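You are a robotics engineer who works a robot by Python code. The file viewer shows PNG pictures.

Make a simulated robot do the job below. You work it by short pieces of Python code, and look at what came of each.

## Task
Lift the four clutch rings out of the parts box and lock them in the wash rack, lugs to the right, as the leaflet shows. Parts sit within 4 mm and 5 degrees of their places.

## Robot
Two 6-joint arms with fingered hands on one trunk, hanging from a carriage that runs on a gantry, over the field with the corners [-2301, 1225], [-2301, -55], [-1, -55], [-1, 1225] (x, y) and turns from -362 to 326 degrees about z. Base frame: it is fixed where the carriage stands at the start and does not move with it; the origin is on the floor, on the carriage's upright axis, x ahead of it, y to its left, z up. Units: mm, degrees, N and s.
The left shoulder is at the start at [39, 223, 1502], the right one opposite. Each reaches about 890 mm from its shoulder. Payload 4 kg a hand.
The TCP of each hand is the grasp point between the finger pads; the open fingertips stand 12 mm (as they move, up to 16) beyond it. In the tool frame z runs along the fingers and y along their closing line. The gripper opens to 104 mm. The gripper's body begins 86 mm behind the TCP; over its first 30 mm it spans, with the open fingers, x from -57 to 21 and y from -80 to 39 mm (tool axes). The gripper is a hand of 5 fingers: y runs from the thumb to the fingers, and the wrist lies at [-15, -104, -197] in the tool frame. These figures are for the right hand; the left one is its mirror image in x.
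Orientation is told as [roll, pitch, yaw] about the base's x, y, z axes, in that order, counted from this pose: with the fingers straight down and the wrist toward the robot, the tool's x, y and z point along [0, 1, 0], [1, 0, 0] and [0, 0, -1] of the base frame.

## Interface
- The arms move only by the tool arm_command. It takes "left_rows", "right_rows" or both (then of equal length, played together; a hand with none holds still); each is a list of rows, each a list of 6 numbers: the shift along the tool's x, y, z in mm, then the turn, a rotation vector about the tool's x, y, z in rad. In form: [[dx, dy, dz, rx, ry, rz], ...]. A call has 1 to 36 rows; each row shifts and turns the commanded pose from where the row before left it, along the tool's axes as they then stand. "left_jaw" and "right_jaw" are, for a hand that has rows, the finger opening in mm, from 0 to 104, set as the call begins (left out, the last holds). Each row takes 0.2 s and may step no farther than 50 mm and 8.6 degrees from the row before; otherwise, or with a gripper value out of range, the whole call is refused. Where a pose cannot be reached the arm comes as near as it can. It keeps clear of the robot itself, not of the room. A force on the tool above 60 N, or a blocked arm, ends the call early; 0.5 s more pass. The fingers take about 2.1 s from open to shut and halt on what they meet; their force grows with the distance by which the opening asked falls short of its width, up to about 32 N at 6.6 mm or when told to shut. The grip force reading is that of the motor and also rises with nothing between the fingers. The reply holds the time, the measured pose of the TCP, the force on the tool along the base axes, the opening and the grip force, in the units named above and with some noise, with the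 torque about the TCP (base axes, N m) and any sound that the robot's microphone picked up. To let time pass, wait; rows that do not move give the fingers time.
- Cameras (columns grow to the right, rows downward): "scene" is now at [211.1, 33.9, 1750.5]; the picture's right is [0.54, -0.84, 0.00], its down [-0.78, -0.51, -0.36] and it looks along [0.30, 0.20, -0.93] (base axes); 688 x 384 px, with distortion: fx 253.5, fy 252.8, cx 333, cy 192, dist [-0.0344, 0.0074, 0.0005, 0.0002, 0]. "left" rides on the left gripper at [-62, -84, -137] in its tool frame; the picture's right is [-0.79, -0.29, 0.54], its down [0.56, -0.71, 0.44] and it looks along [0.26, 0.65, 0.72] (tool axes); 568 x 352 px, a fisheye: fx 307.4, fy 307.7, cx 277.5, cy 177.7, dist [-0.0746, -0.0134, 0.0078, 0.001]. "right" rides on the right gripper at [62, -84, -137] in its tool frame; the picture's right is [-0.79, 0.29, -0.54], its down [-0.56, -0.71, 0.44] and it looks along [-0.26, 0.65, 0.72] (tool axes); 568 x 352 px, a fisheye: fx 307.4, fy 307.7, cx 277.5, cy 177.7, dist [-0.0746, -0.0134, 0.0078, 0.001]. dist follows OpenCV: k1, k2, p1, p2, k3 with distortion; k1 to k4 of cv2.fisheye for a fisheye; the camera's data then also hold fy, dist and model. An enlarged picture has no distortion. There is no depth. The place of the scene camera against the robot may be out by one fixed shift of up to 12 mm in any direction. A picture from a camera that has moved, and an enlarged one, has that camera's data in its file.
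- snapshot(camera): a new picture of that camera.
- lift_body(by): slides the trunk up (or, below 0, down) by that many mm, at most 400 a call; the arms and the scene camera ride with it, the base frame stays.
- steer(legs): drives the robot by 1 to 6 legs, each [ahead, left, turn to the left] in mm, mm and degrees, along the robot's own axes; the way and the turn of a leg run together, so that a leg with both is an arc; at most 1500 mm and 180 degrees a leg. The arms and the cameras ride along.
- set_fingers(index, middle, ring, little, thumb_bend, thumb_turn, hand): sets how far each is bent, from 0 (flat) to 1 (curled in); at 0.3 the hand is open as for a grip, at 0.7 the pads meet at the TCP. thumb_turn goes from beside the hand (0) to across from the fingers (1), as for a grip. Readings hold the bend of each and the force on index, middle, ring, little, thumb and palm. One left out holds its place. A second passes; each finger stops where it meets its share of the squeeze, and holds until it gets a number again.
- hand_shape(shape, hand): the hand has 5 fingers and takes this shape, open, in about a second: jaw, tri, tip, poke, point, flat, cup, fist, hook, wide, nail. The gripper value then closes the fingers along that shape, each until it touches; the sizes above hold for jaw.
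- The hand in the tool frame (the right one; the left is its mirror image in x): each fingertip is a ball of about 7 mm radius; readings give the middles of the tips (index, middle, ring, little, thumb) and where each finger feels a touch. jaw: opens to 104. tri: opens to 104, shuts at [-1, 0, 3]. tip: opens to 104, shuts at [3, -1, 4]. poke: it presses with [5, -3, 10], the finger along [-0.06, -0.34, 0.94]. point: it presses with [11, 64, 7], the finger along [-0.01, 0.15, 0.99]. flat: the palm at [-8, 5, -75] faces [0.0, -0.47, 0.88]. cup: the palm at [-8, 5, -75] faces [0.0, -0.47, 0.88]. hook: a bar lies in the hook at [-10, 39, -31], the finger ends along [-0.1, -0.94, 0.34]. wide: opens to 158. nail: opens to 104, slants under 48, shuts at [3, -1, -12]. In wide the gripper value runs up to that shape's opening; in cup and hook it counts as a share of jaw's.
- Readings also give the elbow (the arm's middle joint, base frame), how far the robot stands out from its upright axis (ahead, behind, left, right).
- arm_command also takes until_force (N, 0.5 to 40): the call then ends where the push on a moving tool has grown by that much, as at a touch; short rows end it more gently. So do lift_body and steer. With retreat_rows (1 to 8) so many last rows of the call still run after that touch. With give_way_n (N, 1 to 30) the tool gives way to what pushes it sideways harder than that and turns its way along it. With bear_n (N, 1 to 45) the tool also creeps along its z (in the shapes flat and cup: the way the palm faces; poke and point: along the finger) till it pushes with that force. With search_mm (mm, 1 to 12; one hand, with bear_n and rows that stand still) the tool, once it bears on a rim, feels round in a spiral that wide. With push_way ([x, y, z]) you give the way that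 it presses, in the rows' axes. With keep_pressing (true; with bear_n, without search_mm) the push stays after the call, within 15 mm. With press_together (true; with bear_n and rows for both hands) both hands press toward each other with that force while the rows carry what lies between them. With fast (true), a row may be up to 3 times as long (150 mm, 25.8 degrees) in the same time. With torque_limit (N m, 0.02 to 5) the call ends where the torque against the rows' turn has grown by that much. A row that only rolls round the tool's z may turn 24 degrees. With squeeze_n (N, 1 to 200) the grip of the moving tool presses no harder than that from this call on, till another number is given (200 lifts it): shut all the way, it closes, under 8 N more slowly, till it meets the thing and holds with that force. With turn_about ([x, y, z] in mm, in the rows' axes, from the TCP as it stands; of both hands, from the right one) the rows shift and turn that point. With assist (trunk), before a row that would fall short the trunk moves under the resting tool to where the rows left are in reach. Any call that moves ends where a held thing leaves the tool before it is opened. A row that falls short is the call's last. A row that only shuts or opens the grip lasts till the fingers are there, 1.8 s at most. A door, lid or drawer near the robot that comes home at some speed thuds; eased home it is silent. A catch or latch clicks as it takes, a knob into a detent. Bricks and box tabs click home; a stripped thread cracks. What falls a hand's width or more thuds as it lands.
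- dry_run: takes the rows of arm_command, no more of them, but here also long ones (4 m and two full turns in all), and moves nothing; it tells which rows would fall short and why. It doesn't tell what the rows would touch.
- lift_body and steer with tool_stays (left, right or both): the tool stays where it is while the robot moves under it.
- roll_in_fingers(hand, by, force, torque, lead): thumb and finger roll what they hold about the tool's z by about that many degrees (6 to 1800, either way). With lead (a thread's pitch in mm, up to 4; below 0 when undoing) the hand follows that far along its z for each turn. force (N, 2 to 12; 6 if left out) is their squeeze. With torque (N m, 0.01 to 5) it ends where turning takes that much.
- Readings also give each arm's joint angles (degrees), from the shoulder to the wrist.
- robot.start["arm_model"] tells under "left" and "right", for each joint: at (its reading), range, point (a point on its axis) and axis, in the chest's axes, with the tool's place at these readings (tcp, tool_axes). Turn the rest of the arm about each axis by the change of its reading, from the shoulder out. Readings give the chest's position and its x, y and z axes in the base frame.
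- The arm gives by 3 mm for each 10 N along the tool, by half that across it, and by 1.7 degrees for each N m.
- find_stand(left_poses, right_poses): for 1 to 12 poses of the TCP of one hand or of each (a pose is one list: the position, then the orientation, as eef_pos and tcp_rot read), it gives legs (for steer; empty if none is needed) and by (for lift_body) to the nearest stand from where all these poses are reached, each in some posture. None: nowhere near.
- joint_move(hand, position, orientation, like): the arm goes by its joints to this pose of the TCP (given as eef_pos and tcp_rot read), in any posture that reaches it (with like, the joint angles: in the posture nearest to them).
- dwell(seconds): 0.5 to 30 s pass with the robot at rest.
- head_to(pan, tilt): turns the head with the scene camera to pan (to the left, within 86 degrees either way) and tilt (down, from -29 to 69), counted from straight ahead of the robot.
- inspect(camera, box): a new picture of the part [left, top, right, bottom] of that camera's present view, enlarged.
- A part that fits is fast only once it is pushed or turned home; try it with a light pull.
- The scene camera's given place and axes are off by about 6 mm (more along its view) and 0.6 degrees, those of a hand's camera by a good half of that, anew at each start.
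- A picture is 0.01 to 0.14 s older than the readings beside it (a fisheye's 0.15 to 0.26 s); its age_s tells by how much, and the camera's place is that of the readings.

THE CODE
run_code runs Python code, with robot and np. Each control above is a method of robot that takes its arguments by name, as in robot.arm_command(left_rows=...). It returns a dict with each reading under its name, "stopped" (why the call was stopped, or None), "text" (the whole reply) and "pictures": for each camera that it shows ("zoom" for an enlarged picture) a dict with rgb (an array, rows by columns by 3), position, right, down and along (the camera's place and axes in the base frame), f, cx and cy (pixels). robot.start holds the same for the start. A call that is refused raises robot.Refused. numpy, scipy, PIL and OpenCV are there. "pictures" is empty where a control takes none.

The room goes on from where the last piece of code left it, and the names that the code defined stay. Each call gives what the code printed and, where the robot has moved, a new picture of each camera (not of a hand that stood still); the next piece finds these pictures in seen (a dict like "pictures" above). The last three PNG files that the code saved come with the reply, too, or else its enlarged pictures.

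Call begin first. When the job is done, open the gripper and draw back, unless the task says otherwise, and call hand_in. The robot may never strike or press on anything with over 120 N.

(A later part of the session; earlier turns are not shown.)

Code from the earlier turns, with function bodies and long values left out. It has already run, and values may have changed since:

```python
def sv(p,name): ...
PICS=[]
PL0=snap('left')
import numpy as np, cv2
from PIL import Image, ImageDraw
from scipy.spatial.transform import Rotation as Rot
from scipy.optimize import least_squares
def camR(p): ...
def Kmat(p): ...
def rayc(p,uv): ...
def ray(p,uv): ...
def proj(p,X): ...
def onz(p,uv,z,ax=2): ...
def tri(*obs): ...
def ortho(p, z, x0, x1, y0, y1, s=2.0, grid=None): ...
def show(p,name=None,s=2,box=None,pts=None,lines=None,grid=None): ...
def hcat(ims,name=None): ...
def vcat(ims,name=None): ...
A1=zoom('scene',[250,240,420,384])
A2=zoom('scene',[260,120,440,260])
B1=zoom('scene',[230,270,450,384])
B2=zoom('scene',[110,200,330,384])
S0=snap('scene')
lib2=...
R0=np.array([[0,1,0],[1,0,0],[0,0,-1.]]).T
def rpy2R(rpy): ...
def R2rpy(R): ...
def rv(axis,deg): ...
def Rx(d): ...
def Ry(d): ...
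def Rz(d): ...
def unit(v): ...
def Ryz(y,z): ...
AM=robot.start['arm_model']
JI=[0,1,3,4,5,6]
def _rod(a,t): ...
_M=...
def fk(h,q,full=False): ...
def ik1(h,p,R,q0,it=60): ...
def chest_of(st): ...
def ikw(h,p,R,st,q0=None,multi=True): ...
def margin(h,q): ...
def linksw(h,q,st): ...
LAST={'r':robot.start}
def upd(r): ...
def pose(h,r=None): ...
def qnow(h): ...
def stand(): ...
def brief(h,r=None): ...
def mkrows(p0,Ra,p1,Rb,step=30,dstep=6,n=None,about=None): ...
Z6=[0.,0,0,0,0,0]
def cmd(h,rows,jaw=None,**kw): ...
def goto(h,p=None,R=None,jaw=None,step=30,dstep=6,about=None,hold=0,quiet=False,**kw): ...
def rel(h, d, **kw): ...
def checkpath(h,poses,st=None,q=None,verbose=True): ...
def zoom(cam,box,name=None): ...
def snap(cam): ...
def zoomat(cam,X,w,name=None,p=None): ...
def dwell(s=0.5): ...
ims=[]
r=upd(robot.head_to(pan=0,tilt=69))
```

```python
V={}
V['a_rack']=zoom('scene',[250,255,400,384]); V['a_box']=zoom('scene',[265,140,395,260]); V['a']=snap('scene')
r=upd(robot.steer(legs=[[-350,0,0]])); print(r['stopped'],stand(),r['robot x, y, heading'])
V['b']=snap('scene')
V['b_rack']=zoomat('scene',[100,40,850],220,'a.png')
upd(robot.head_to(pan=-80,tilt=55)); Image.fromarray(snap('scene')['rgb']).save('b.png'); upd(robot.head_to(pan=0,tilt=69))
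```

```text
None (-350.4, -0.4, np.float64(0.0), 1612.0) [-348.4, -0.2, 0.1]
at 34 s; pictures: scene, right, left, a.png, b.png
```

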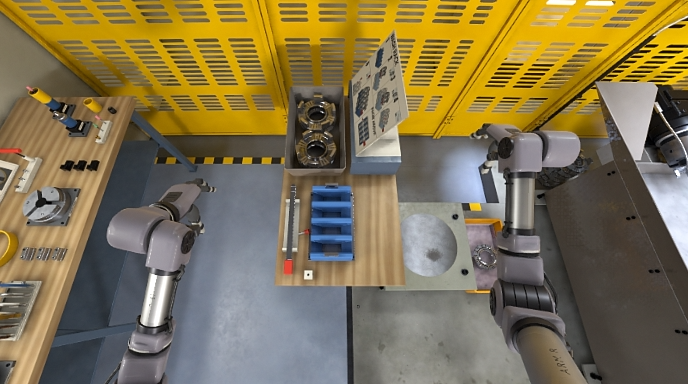

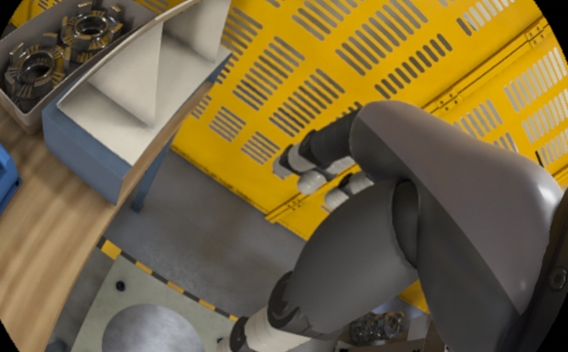

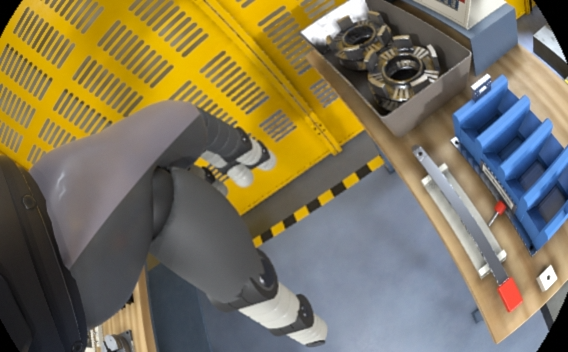

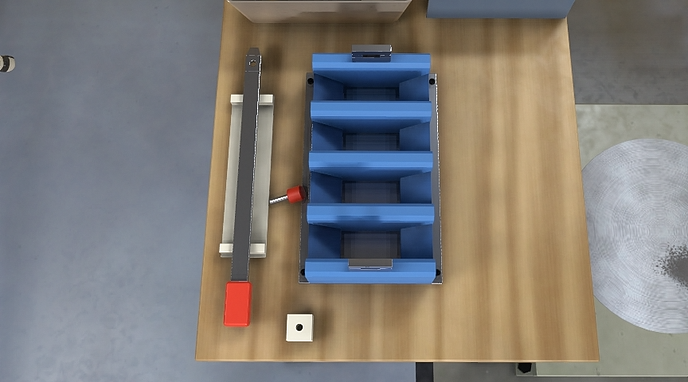

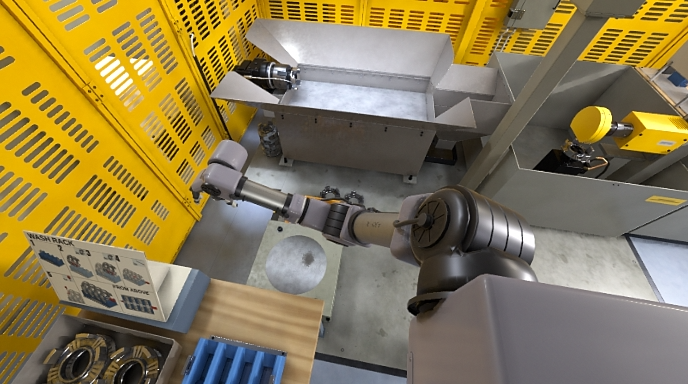

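```python
V['bL']=snap('left')
V['bL1']=zoom('left',[400,60,568,180]); V['bL2']=zoom('left',[420,170,568,320])
V['b1']=zoomat('scene',[220,60,870],115); V['b2']=zoomat('scene',[30,60,850],115)
hcat([show(V['bL1'],s=1.4),show(V['bL2'],s=1.4)],'a.png')
vcat([show(V['b1'],s=1.5,grid=50),show(V['b2'],s=1.5,grid=50)],'b.png')
```

```text
at 34 s; pictures: a.png, b.png
```

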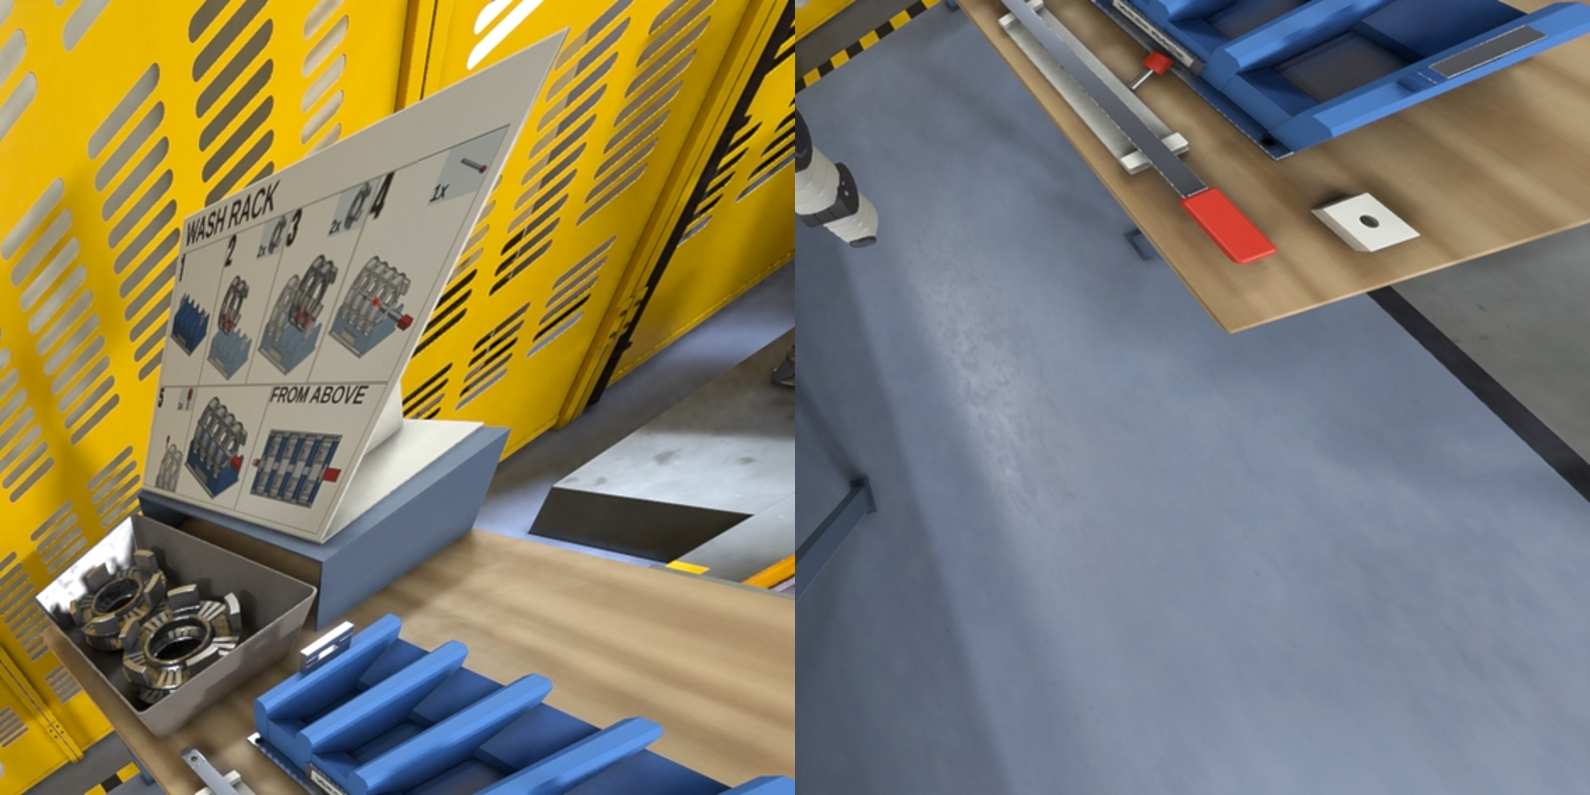

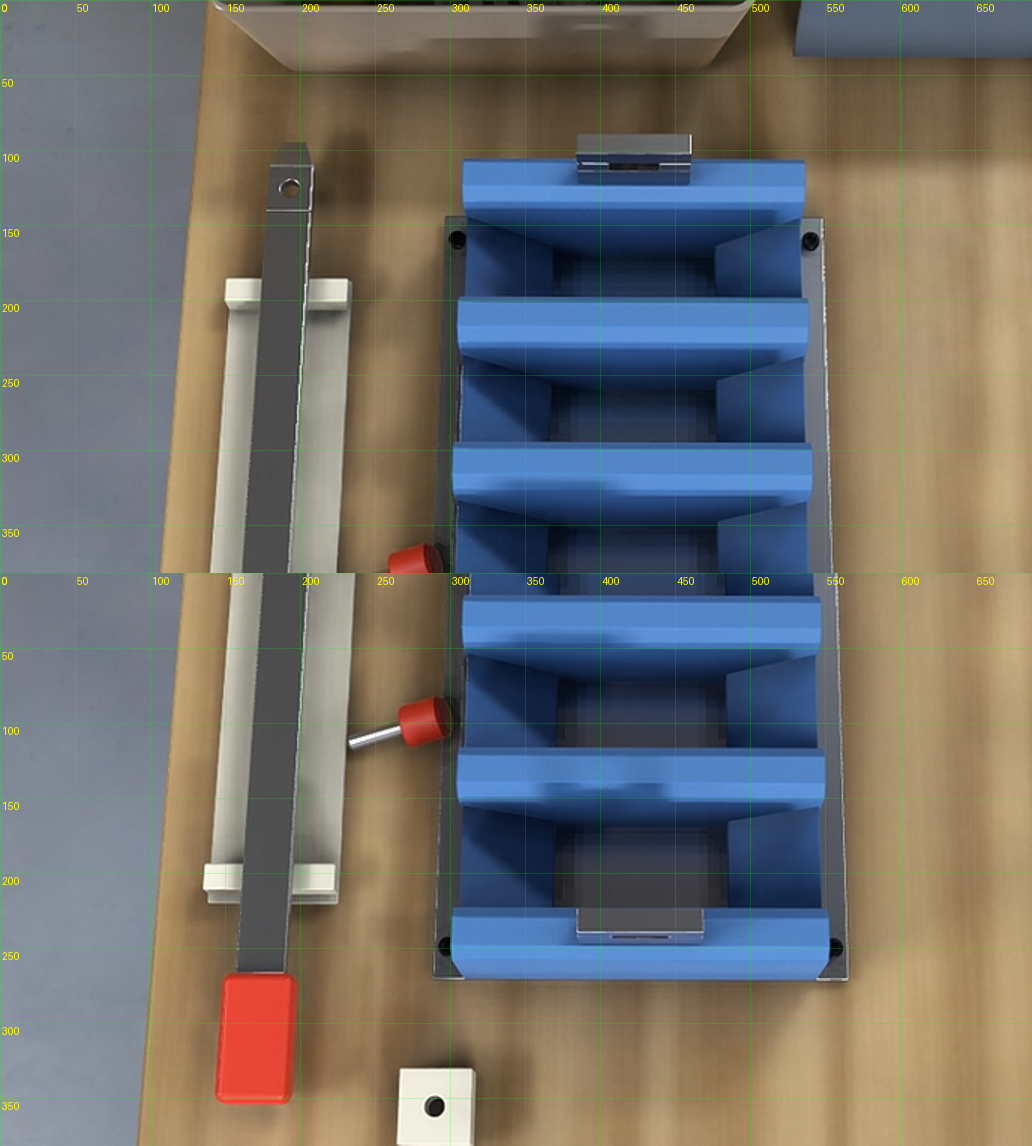

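```python
r=upd(robot.steer(legs=[[0,330,0]])); print(r['stopped'],stand(),r['robot x, y, heading'])
print(checkpath('right',[([200,-30,1230],R0)]))
V['c']=snap('scene'); V['cR']=snap('right')
V['c1']=zoomat('scene',[220,60,870],115); V['c2']=zoomat('scene',[30,60,850],115)
vcat([show(V['c1'],s=1.5,grid=50),show(V['c2'],s=1.5,grid=50)],'b.png')
```

```text
None (-350.6, 329.6, np.float64(-0.08021403891183722), 1611.3) [-352.2, 333.1, -0.1]
ok [ 200.  -30. 1230.] q [ 16.  17.   0. 103.  16. -82.   4.] minmargin 33 elbow [-193.    5. 1303.] wrist [  96.  -45. 1427.]
(array([ 15.68,  17.06,   0.  , 103.41,  16.08, -81.54,   3.87]), np.float64(33.461624673498406))
at 37 s; pictures: scene, right, left, b.png
```

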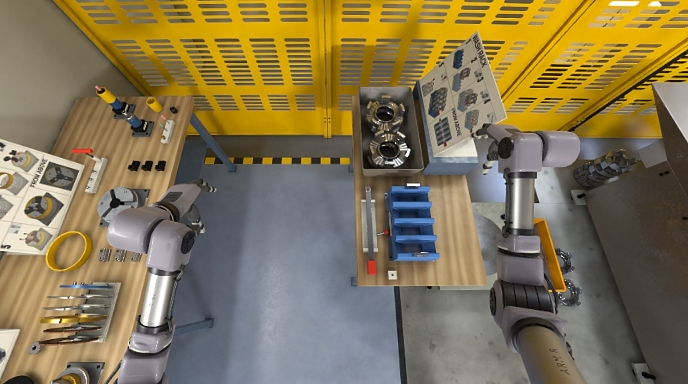

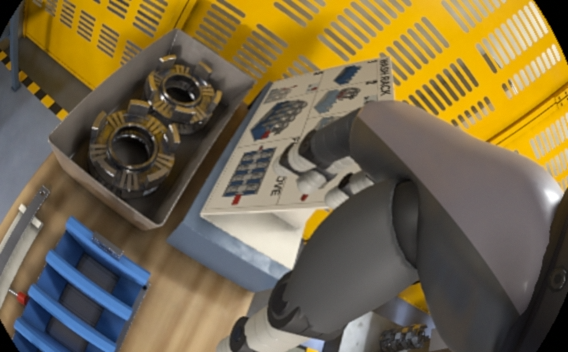

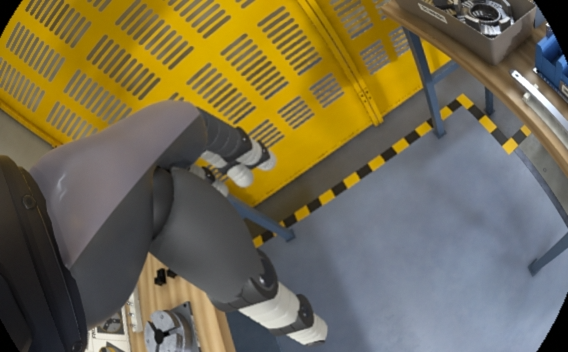

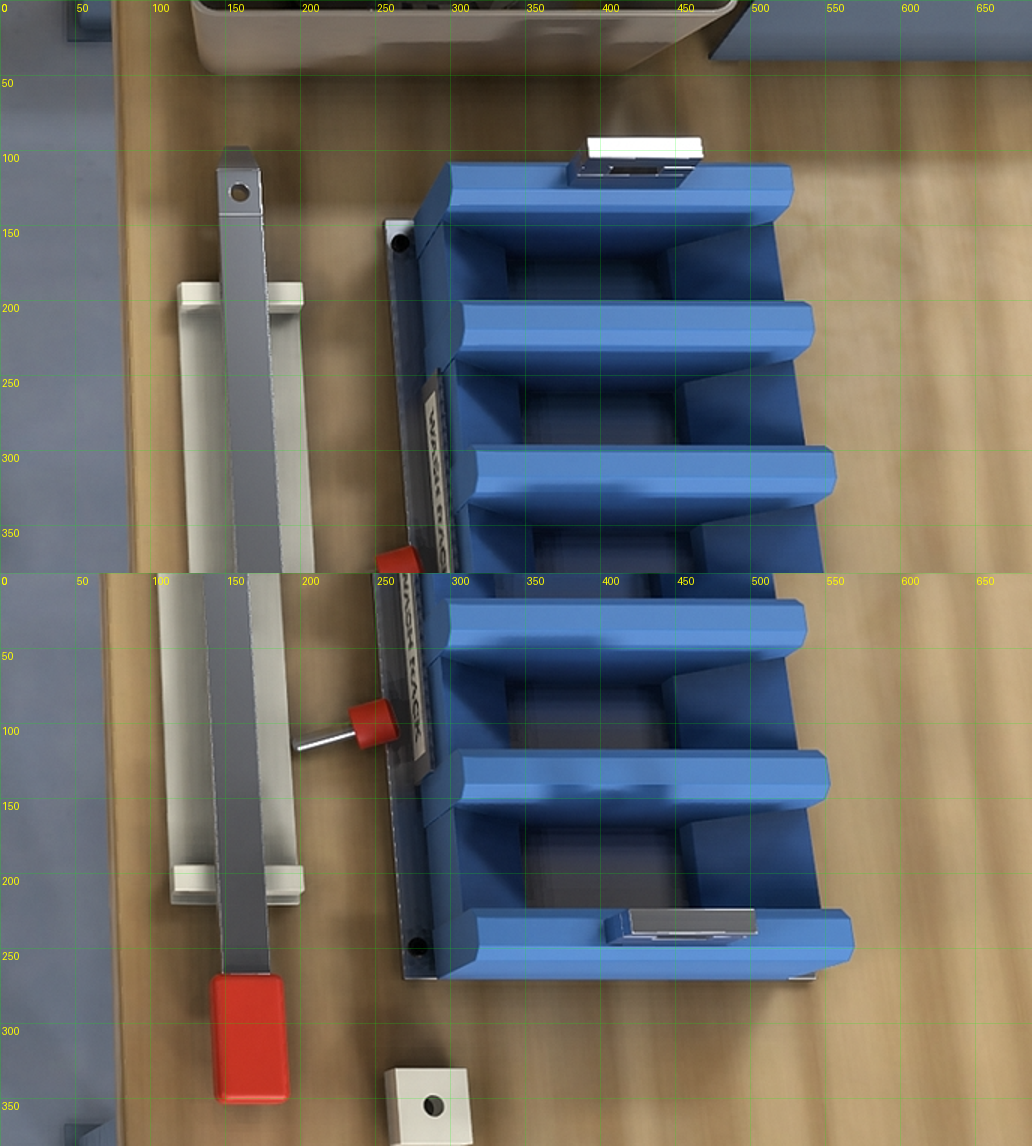

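```python
def T2(name,a,b,c,d,s=1.5):
    off=lambda k,uv:((uv[0]+.5)/s-.5,(uv[1]+.5-(573 if k[-1]=='2' else 0))/s-.5)
    X,e=tri((V[a],off(a,b)),(V[c],off(c,d))); print(name,X,e); return X
T2('bar hole','b1',(290,188),'c1',(239.5,192))
T2('screw FL','b1',(457,239),'c1',(400,242))
T2('plate FL corner','b1',(445,216),'c1',(384,220))
T2('far eye top LF','b1',(577,134),'c1',(587,138))
T2('far eye top RF','b1',(691,135),'c1',(701,139))
T2('far eye top LN','b1',(577,153),'c1',(589,157))
T2('near eye top LF','b2',(577,908),'c2',(628,909))
T2('near eye top RF','b2',(703,909),'c2',(754,909))
T2('near eye top RN','b2',(703,931),'c2',(757,932))
T2('div1 top L','b1',(463,166),'c1',(452,170))
T2('div1 top R','b1',(804,167),'c1',(792,171))
T2('div5 top L','b2',(452,918),'c2',(476,918))
T2('div5 top R','b2',(828,918),'c2',(852,918))
T2('plate NL corner','b2',(433,979),'c2',(404,979))
T2('plate NR corner','b2',(848,979),'c2',(815,979))
T2('holder hole','b2',(434,1106),'c2',(433.5,1105.5))
T2('pin tip','b2',(349,743),'c2',(295,746))
T2('pin knob','b2',(424,721),'c2',(374,723))
T2('handle NL','b2',(217,1099),'c2',(216,1099))
T2('handle FR','b2',(296,975),'c2',(282,975))
T2('rest post FL','b1',(226,279),'c1',(178,283))
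T2('box bottom NL','b1',(295,70),'c1',(212,74))
print(checkpath('right',[([260,-20,1150],R0)]))
goto('right',[260,-20,1150],R0)
V['dR']=snap('right')
V['dR1']=zoomat('right',[474,78,850],130); V['dR2']=zoomat('right',[677,78,850],100)
vcat([show(V['dR1'],s=1.5),show(V['dR2'],s=1.5)],'a.png')
```

```text
bar hole [287.87 176.85 824.89] [0.7, 0.7]
screw FL [268.18  95.07 806.39] [0.5, 0.5]
plate FL corner [281.15 101.69 804.04] [0.8, 0.8]
far eye top LF [275.49  31.99 921.68] [0.7, 0.7]
far eye top RF [274.88 -19.59 922.08] [0.8, 0.8]
far eye top LN [266.39  31.89 921.11] [0.7, 0.7]
near eye top LF [ -0.74  32.32 920.65] [0.4, 0.4]
near eye top RF [ -1.01 -19.36 921.53] [0.2, 0.1]
near eye top RN [-10.06 -19.3  921.61] [0.5, 0.5]
div1 top L [273.81  86.1  887.66] [0.7, 0.7]
div1 top R [273.35 -72.89 887.91] [0.9, 0.9]
div5 top L [  0.02  86.6  885.35] [0.1, 0.1]
div5 top R [ -0.21 -73.   888.3 ] [0.2, 0.2]
plate NL corner [-16.54 101.65 802.98] [0.2, 0.2]
plate NR corner [-16.13 -88.   800.86] [0.4, 0.4]
holder hole [-72.82  97.27 822.9 ] [0.3, 0.3]
pin tip [ 91.22 145.27 804.82] [0.7, 0.7]
pin knob [ 99.74 109.08 815.46] [0.4, 0.4]
handle NL [-70.   193.06 821.45] [0.4, 0.4]
handle FR [-17.08 161.03 824.08] [0.2, 0.2]
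rest post FL [244.61 207.77 811.95] [0.8, 0.8]
box bottom NL [366.44 183.39 794.18] [0.6, 0.6]
ok [ 260.  -20. 1150.] q [ 23.  10.   0.  79.  11. -65.  -2.] minmargin 33 elbow [-150.   44. 1312.] wrist [ 156.  -35. 1347.]
(array([ 23.13,  10.44,   0.  ,  79.02,  11.21, -65.34,  -2.26]), np.float64(33.44019934880644))
right t=38 stop: None pos [ 259.5  -21.1 1148.6] rot [-0.2  0.  -0.1] F [0.8 0.3 0.3] M [ 0.02  0.03 -0.01] gap 103.6 grip 0.0 ff [0.1 0.  0.  0.1 0.  0. ] q [ 23.   10.6   0.   79.   11.3 -65.2  -2.2]
   > right joints allow a turn about the tool's z of: [110.0, -70.0]
at 38 s; pictures: scene, right, a.png
```

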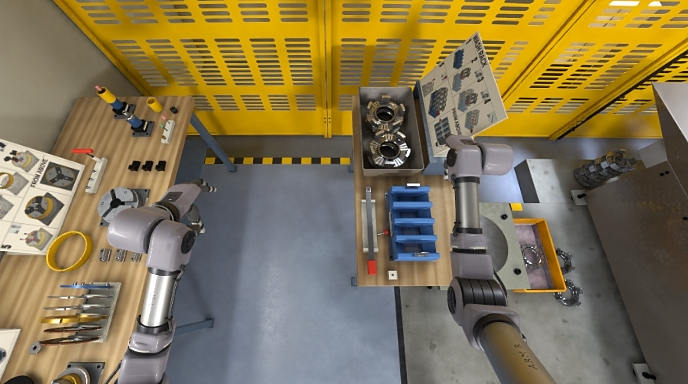

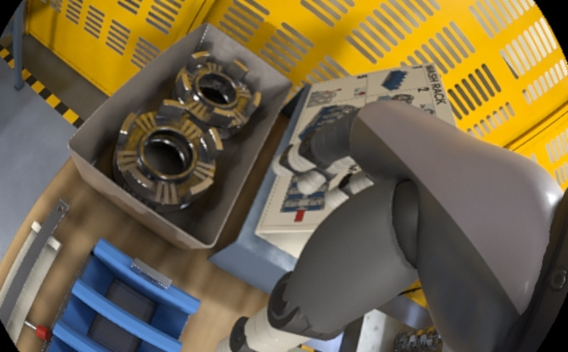

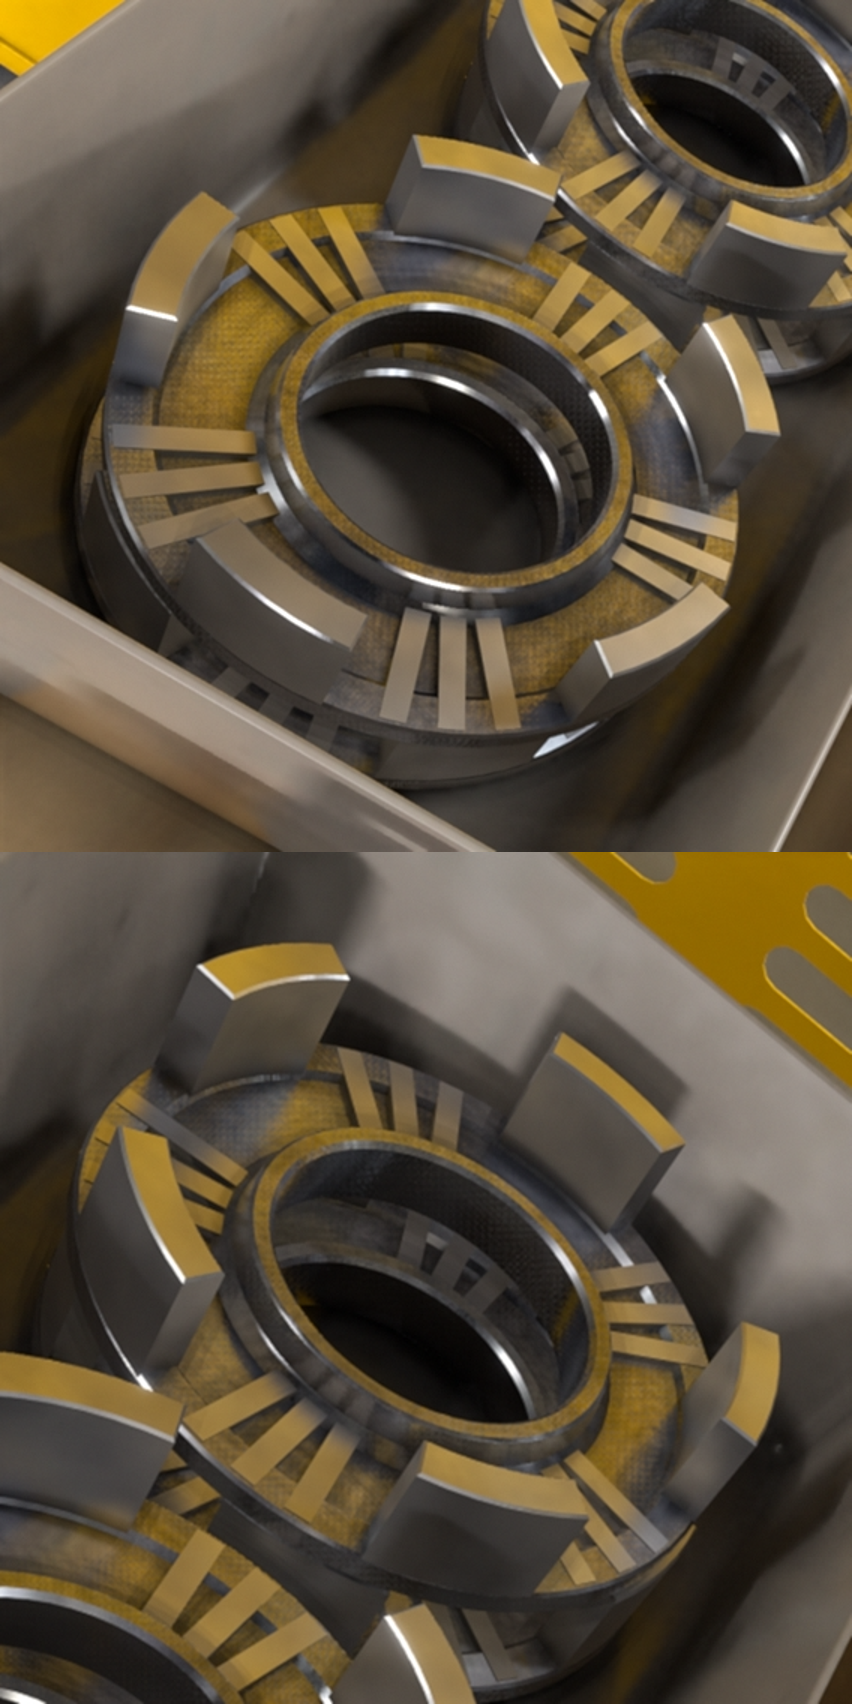

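```python
goto('right',[330,60,1180],R0)
r=upd(robot.steer(legs=[[250,0,0]])); print(r['stopped'],stand(),r['robot x, y, heading']); brief('right')
V['eR']=snap('right'); V['e']=snap('scene')
V['eR1']=zoomat('right',[474,78,850],170); V['eR2']=zoomat('right',[677,78,850],150)
vcat([show(V['eR1'],s=1.5),show(V['eR2'],s=1.5)],'a.png')
V['e1']=zoomat('scene',[474,78,850],115); V['e2']=zoomat('scene',[677,78,850],115)
vcat([show(V['e1'],s=1.5),show(V['e2'],s=1.5)],'b.png')
```

```text
right t=39 stop: None pos [ 331.1   59.6 1181.1] rot [-0.2  0.1 -0.1] F [ 0.4 -0.4 -0.1] M [ 0.02 -0.02  0.04] gap 103.6 grip 0.1 ff [0.  0.  0.  0.  0.  0.1] q [ 36.2  -0.1   0.   64.5  -0.2 -63.8   0.1]
   > right joints allow a turn about the tool's z of: [80.0, -60.0]
None (-95.7, 330.7, np.float64(-0.034377463582554155), 1612.3) [-93.0, 331.4, 0.3]
right t=41 stop: None pos [ 582.8   60.1 1181.4] rot [-0.1  0.   0. ] F [ 0.7  0.4 -0.3] M [ 0.   -0.01 -0.01] gap 103.6 grip 0.0 ff [0.1 0.  0.  0.  0.1 0.1] q [ 36.2  -0.1   0.   64.3  -0.2 -63.6   0. ]
at 41 s; pictures: scene, right, left, a.png, b.png
```

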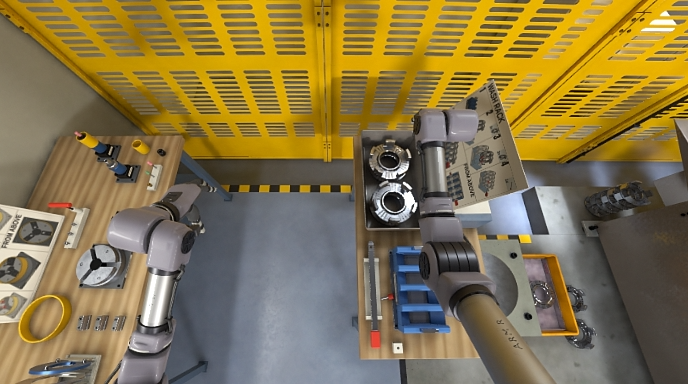

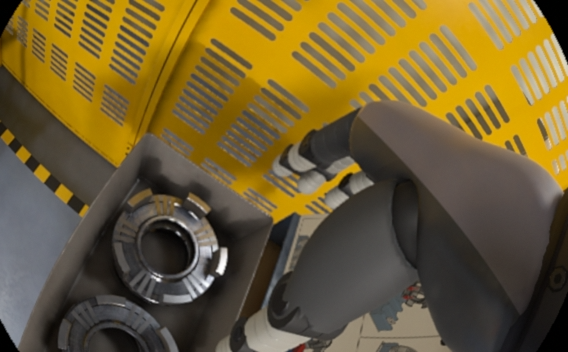

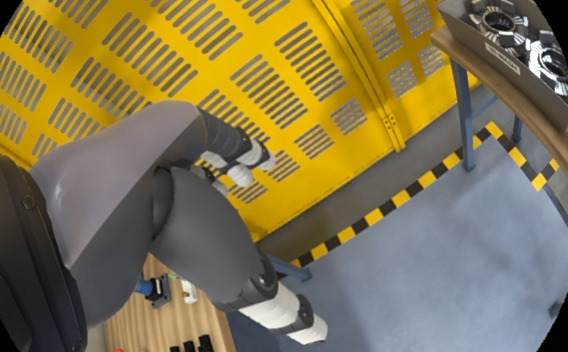

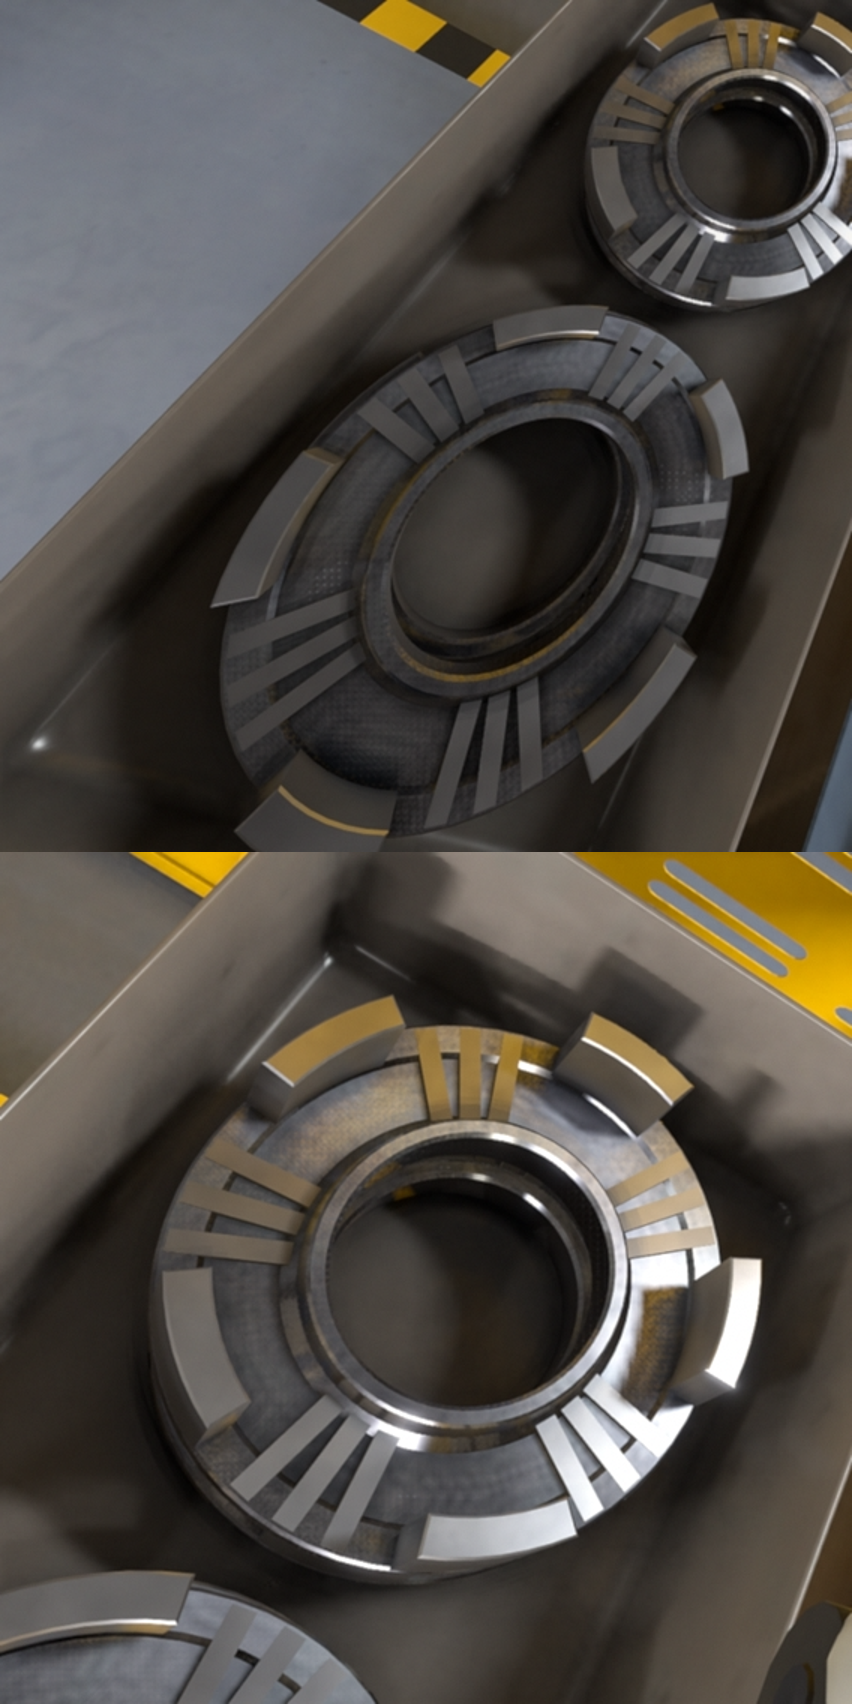

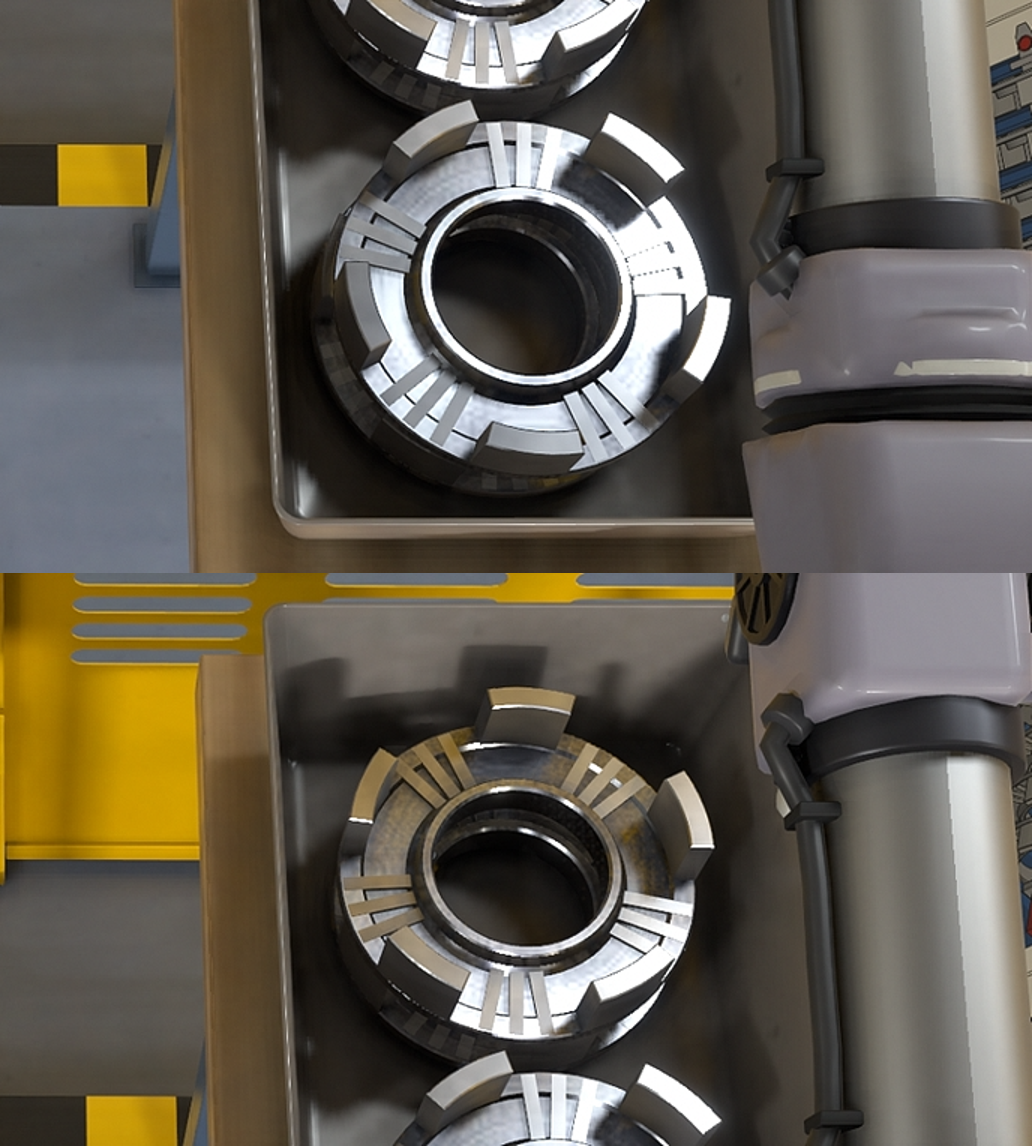

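```python
def D(uv,off=0,s=1.5,offx=0): return ((uv[0]+.5-offx)/s-.5,(uv[1]+.5-off)/s-.5)
# (lug k, outer?, side +1 ccw / -1 cw)
obs2={'dR2':(852,[(1,1,1,198,965),(1,1,-1,332,944),(1,0,1,232,998),(1,0,-1,349,977),(0,1,1,562,1034),(0,1,-1,684,1146),(0,0,1,553,1048),(0,0,-1,670,1157),(-1,1,1,779,1335),(-1,1,-1,752,1443),(-1,0,1,744,1323),(-1,0,-1,724,1424),(-2,0,-1,427,1441),(-2,0,1,589,1515),(-2,1,-1,421,1470),(-2,1,1,570,1543),(2,0,-1,166,1135),(2,0,1,222,1273),(2,1,-1,120,1127),(2,1,1,185,1282)]),
'eR2':(852,[(1,1,1,262,1063),(1,1,-1,392,996),(1,0,1,293,1086),(1,0,-1,404,1026),(0,1,1,594,1013),(0,1,-1,693,1086),(0,0,1,583,1042),(0,0,-1,669,1104),(-1,1,1,761,1259),(-1,1,-1,734,1388),(-1,0,1,731,1259),(-1,0,-1,708,1372),(-2,0,-1,429,1516),(-2,0,1,569,1498),(-2,1,-1,419,1558),(-2,1,1,577,1534),(2,1,-1,163,1272),(2,1,1,207,1437),(2,0,-1,211,1268),(2,0,1,248,1405)]),
'e2':(573,[(1,1,1,349,820),(1,1,-1,379,749),(1,0,1,373,822),(1,0,-1,396,757),(0,1,1,489,689),(0,1,-1,576,695),(0,0,1,492,707),(0,0,-1,570,711),(-1,1,1,683,771),(-1,1,-1,714,849),(-1,0,1,665,781),(-1,0,-1,690,849)])}
def lugpt(x,k,o,sd):
    cx,cy,z,ph,Ro,Ri,al=x; a=np.radians(ph+72*k+sd*al); r=Ro if o else Ri
    return np.array([cx+r*np.cos(a),cy+r*np.sin(a),z])
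def fitring(obs,keys,x0,fix=None):
    def f(x):
        if fix is not None: x=np.r_[x,fix]
        return np.concatenate([proj(V[k],lugpt(x,*o[:3]))-D(o[3:],obs[k][0]) for k in keys for o in obs[k][1]])
    s=least_squares(f,x0,loss='soft_l1'); return s.x,np.sqrt(np.mean(s.fun**2))
x,e=fitring(obs2,['dR2','eR2'],[677,78,880,0,87,76,15]); print(x,e); X2=x
for k in ['dR2','eR2','e2']: print(k,fitring(obs2,[k],x[:4],x[4:]))
def circ(c,r,z,n=73): a=np.linspace(0,2*np.pi,n); return np.c_[c[0]+r*np.cos(a),c[1]+r*np.sin(a),np.full(n,z)]
# hub top: inner edge points
hub={'dR2':[(271,1230),(300,1170),(376,1143),(470,1172),(560,1245),(598,1345),(570,1400),(510,1423),(400,1393),(310,1320)],'eR2':[(328,1270),(350,1200),(465,1138),(560,1175),(608,1260),(580,1355),(480,1407),(370,1365)]}
def f(p): return np.concatenate([np.linalg.norm(onz(V[k],np.array([D(u,852) for u in hub[k]]),p[0])[:,:2]-X2[:2],axis=1)-p[1] for k in hub])
s=least_squares(f,[860,40]); print('hub top z, bore r',s.x,s.fun)
fl={'dR2':[(78,1190),(100,1120),(420,1065),(700,1340),(660,1540),(300,1535),(200,1455)],'eR2':[(162,1260),(200,1160),(440,1026),(540,1045),(700,1185),(718,1250),(620,1500),(330,1552),(230,1485)]}
def f(p): return np.concatenate([np.linalg.norm(onz(V[k],np.array([D(u,852) for u in fl[k]]),p[0])[:,:2]-X2[:2],axis=1)-p[1] for k in fl])
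s2=least_squares(f,[850,87]); print('flange top z, r',s2.x,s2.fun)
L=[circ(X2,s.x[1],s.x[0]),circ(X2,s2.x[1],s2.x[0]),circ(X2,X2[4],X2[2])]
hcat([show(V['dR2'],s=1.4,lines=L),show(V['eR2'],s=1.4,lines=L)],'a.png')
```

```text
[655.86  81.79 893.88  -4.9   89.68  79.12  14.59] 4.608664313431966
dR2 (array([660.28,  83.49, 889.8 ,  -5.18]), np.float64(5.339541341261817))
eR2 (array([656.31,  80.12, 894.55,  -4.79]), np.float64(1.3244059643865802))
e2 (array([667.75,  79.82, 886.96,  -5.19]), np.float64(0.8638642315773244))
hub top z, bore r [871.35  44.23] [ 2.02  0.3   1.06  0.22  0.32 -0.45 -1.18 -0.37 -0.1   1.36 -1.17 -0.84 -0.78 -1.72  0.73  1.72  0.61 -1.71]
flange top z, r [859.95  89.2 ] [ 0.86  0.85  2.58 -2.41 -5.06  2.66  1.85 -2.46 -1.67  0.29 -0.62  2.14  1.99  1.55 -0.64 -1.92]
at 41 s; pictures: a.png
```

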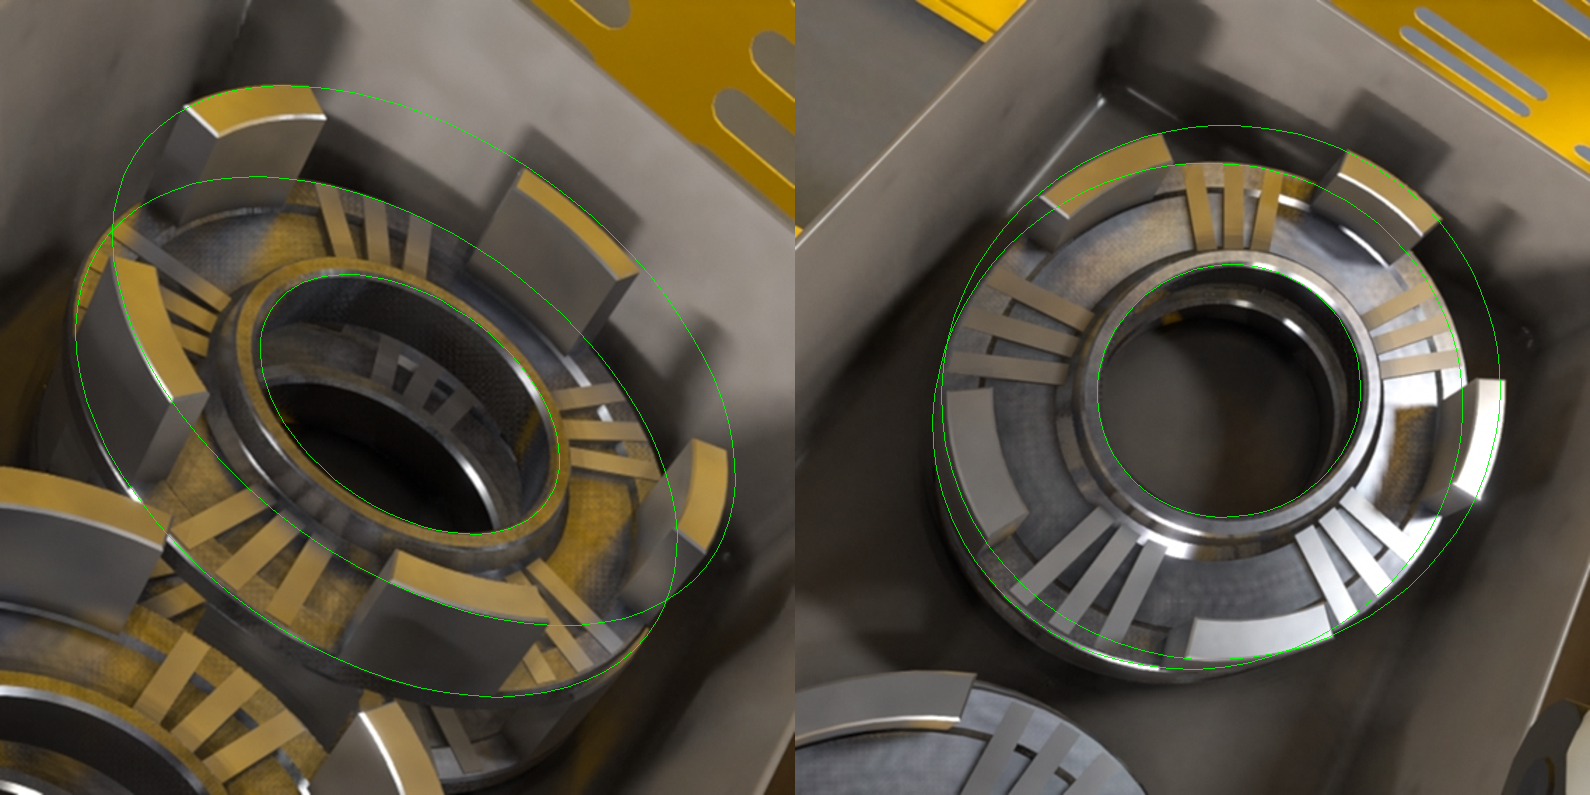

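```python
r=upd(robot.steer(legs=[[-350,0,0]])); print(stand())
z=unit([np.cos(np.radians(60)),np.sin(np.radians(60)),0]); Rs=Ryz(np.cross(z,[0,0,1]),z)
tgt=[100,270,1400]
ok=checkpath('right',[(tgt,Rs)])
if ok:
    goto('right',tgt,Rs,jaw=46,hold=3)
    print(LAST['r']['right_fingertips'],LAST['r']['right_bend'])
```

```text
(-444.3, 330.2, np.float64(-0.30939420208238483), 1611.4)
FAIL to [ 100.  270. 1400.] at 15 15 e 15.4 [ -0.81 -23.     0.   124.41  29.1  -48.14  41.92]
at 44 s; pictures: scene, right, left
```

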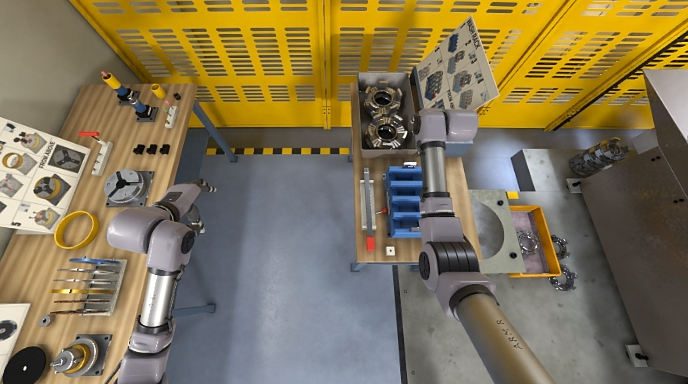

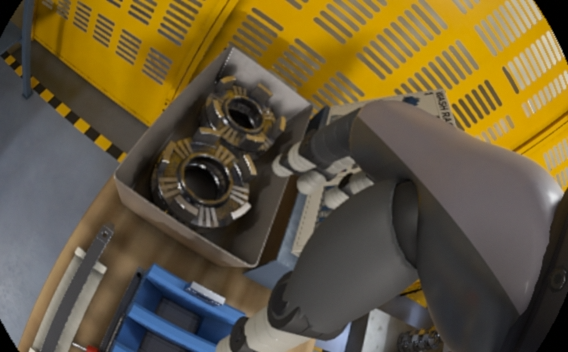

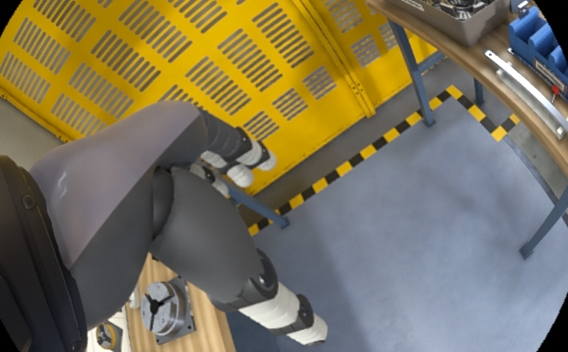

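```python
z=unit([0,1,0]); Rs=Ryz(np.cross(z,[0,0,1]),z)
tgt=[-20,250,1350]
ok=checkpath('right',[(tgt,Rs)])
if ok:
    goto('right',tgt,Rs,jaw=46,hold=3)
    print(LAST['r']['right_fingertips'],LAST['r']['right_bend'])
    HP={}
    def profile(name,h='right',x=0):
        p,R=pose(h); zz=zoomat('scene',p+R@[0,-10,-60],260)
        s=3; ys=np.arange(-130,110,1/s); zs=np.arange(-170,30,1/s); Y,Z=np.meshgrid(ys,zs)
        uv=proj(zz,p+np.c_[np.full(Y.size,x),Y.ravel(),Z.ravel()]@R.T).reshape(*Y.shape,2).astype(np.float32)
        im=Image.fromarray(cv2.remap(zz['rgb'],uv[...,0],uv[...,1],cv2.INTER_CUBIC)); d=ImageDraw.Draw(im,'RGBA')
        for y in range(-120,110,20): d.line([((y+130)*s,0),((y+130)*s,im.height)],fill=(0,255,0,80)); d.text(((y+130)*s+2,2),str(y),fill=(255,255,0))
        for z in range(-160,30,20): d.line([(0,(z+170)*s),(im.width,(z+170)*s)],fill=(0,255,0,80)); d.text((2,(z+170)*s+2),str(z),fill=(255,255,0))
        for t in LAST['r'][h+'_fingertips']:
            u,v=(t[1]+130)*s,(t[2]+170)*s; d.ellipse([u-21,v-21,u+21,v+21],outline=(255,0,255))
        HP[name]=(zz,p,R,LAST['r'][h+'_fingertips'],im); return im
    profile('jaw46',x=10).save('a.png')
```

```text
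ok [ -20.  250. 1350.] q [-11.  10.   0. 128.  78. -52.  35.] minmargin 16 elbow [-441.   46. 1273.] wrist [-124.   53. 1335.]
right t=48 stop: None pos [ -19.   248.8 1349.9] rot [90.   0.3 -0.3] F [0.1 0.5 0.4] M [0.02 0.02 0.01] gap 46.1 grip 0.1 ff [0.1 0.  0.  0.  0.  0. ] q [-11.   10.5   0.  128.6  77.6 -51.6  35.7]
   > right joints allow a turn about the tool's z of: [90.0, -140.0]
[[8.6, 30.2, 4.1], [-10.6, 30.4, 4.3], [-29.0, 30.6, -0.2], [-49.8, 30.6, -12.6], [0.6, -31.4, 1.7]] [0.52, 0.52, 0.52, 0.52, 0.5, 1.0]
at 48 s; pictures: scene, right, a.png
```

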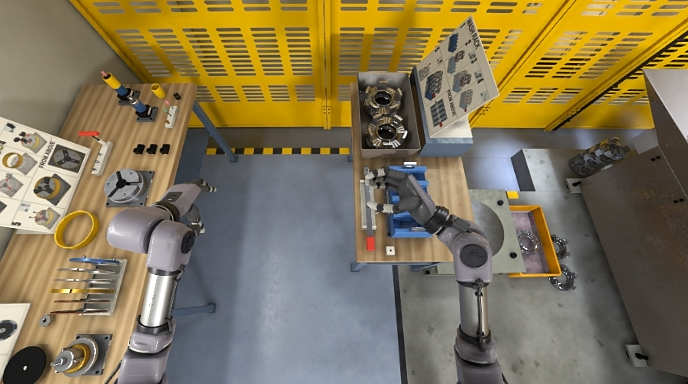

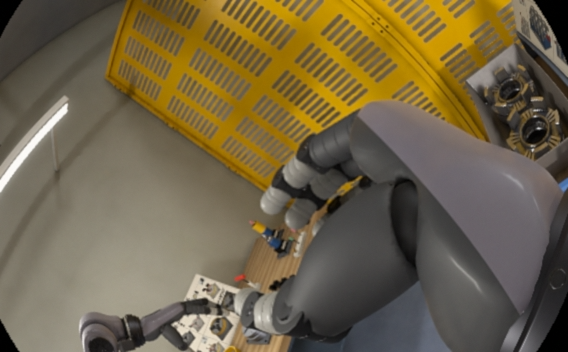

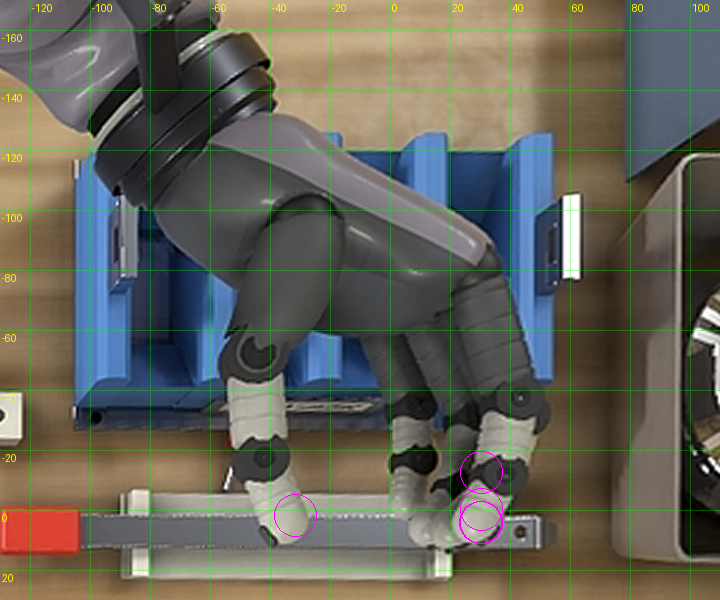

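```python
ims=[]
for sh,g in [('tri',46),('tri',70),('tip',24),('nail',24)]:
    upd(robot.hand_shape(shape=sh,hand='right'))
    cmd('right',[Z6]*6,jaw=g); r=LAST['r']; print(sh,g,r['right_finger_gap'],r['right_fingertips'],r['right_bend'])
    ims.append(profile(sh+str(g),x=10))
vcat([hcat(ims[:2]),hcat(ims[2:])],'a.png')
upd(robot.hand_shape(shape='jaw',hand='right'))
for g in [80,66,56,30,16]:
    cmd('right',[Z6]*6,jaw=g); r=LAST['r']; print('jaw',g,r['right_finger_gap'],r['right_fingertips'],r['right_bend'])
```

```text
tri 46 44.4 [[8.2, 30.0, 4.0], [-10.0, 30.2, 3.2], [-26.2, -7.3, -54.9], [-41.8, -9.6, -62.0], [0.0, -30.8, 3.0]] [0.52, 0.52, 0.95, 0.96, 0.53, 1.0]
tri 70 69.6 [[9.3, 42.7, 3.8], [-9.4, 41.0, 3.8], [-26.2, -7.3, -54.9], [-41.8, -9.6, -62.0], [0.2, -43.2, 2.7]] [0.43, 0.43, 0.95, 0.96, 0.44, 0.99]
tip 24 23.4 [[6.4, 18.4, 4.4], [-9.8, -2.3, -47.0], [-26.2, -7.3, -54.9], [-42.4, -9.3, -63.0], [-0.2, -20.1, 3.2]] [0.61, 0.93, 0.95, 0.96, 0.61, 1.0]
nail 24 24.1 [[8.8, 17.5, -11.5], [-10.2, -3.9, -47.3], [-26.2, -7.3, -54.9], [-41.9, -9.8, -60.9], [1.2, -19.8, -13.4]] [0.71, 0.93, 0.95, 0.96, 0.5, 1.0]
jaw 80 81.9 [[10.5, 46.4, 4.5], [-10.0, 46.4, 4.2], [-29.9, 46.7, 0.0], [-52.4, 45.2, -13.5], [0.0, -47.7, 2.6]] [0.39, 0.39, 0.39, 0.41, 0.39, 0.99]
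jaw 66 67.6 [[8.7, 39.9, 3.7], [-10.5, 39.6, 3.9], [-28.7, 41.3, 0.0], [-51.5, 39.6, -11.9], [0.8, -40.7, 2.8]] [0.44, 0.45, 0.44, 0.45, 0.44, 0.99]
jaw 56 56.1 [[9.3, 35.5, 4.0], [-8.8, 34.8, 4.3], [-29.4, 36.1, -0.1], [-50.4, 35.1, -12.6], [0.2, -35.7, 2.8]] [0.48, 0.48, 0.48, 0.49, 0.49, 1.0]
jaw 30 31.6 [[7.4, 21.6, 4.0], [-10.5, 21.5, 3.9], [-28.0, 21.7, -0.4], [-48.5, 22.8, -11.6], [-0.1, -23.4, 2.8]] [0.59, 0.58, 0.58, 0.58, 0.57, 1.0]
jaw 16 13.5 [[7.7, 14.7, 2.9], [-10.1, 14.8, 3.9], [-26.8, 15.7, 0.3], [-46.8, 17.2, -12.2], [0.1, -15.6, 2.7]] [0.64, 0.64, 0.64, 0.64, 0.65, 1.0]
at 72 s; pictures: scene, right, a.png
```

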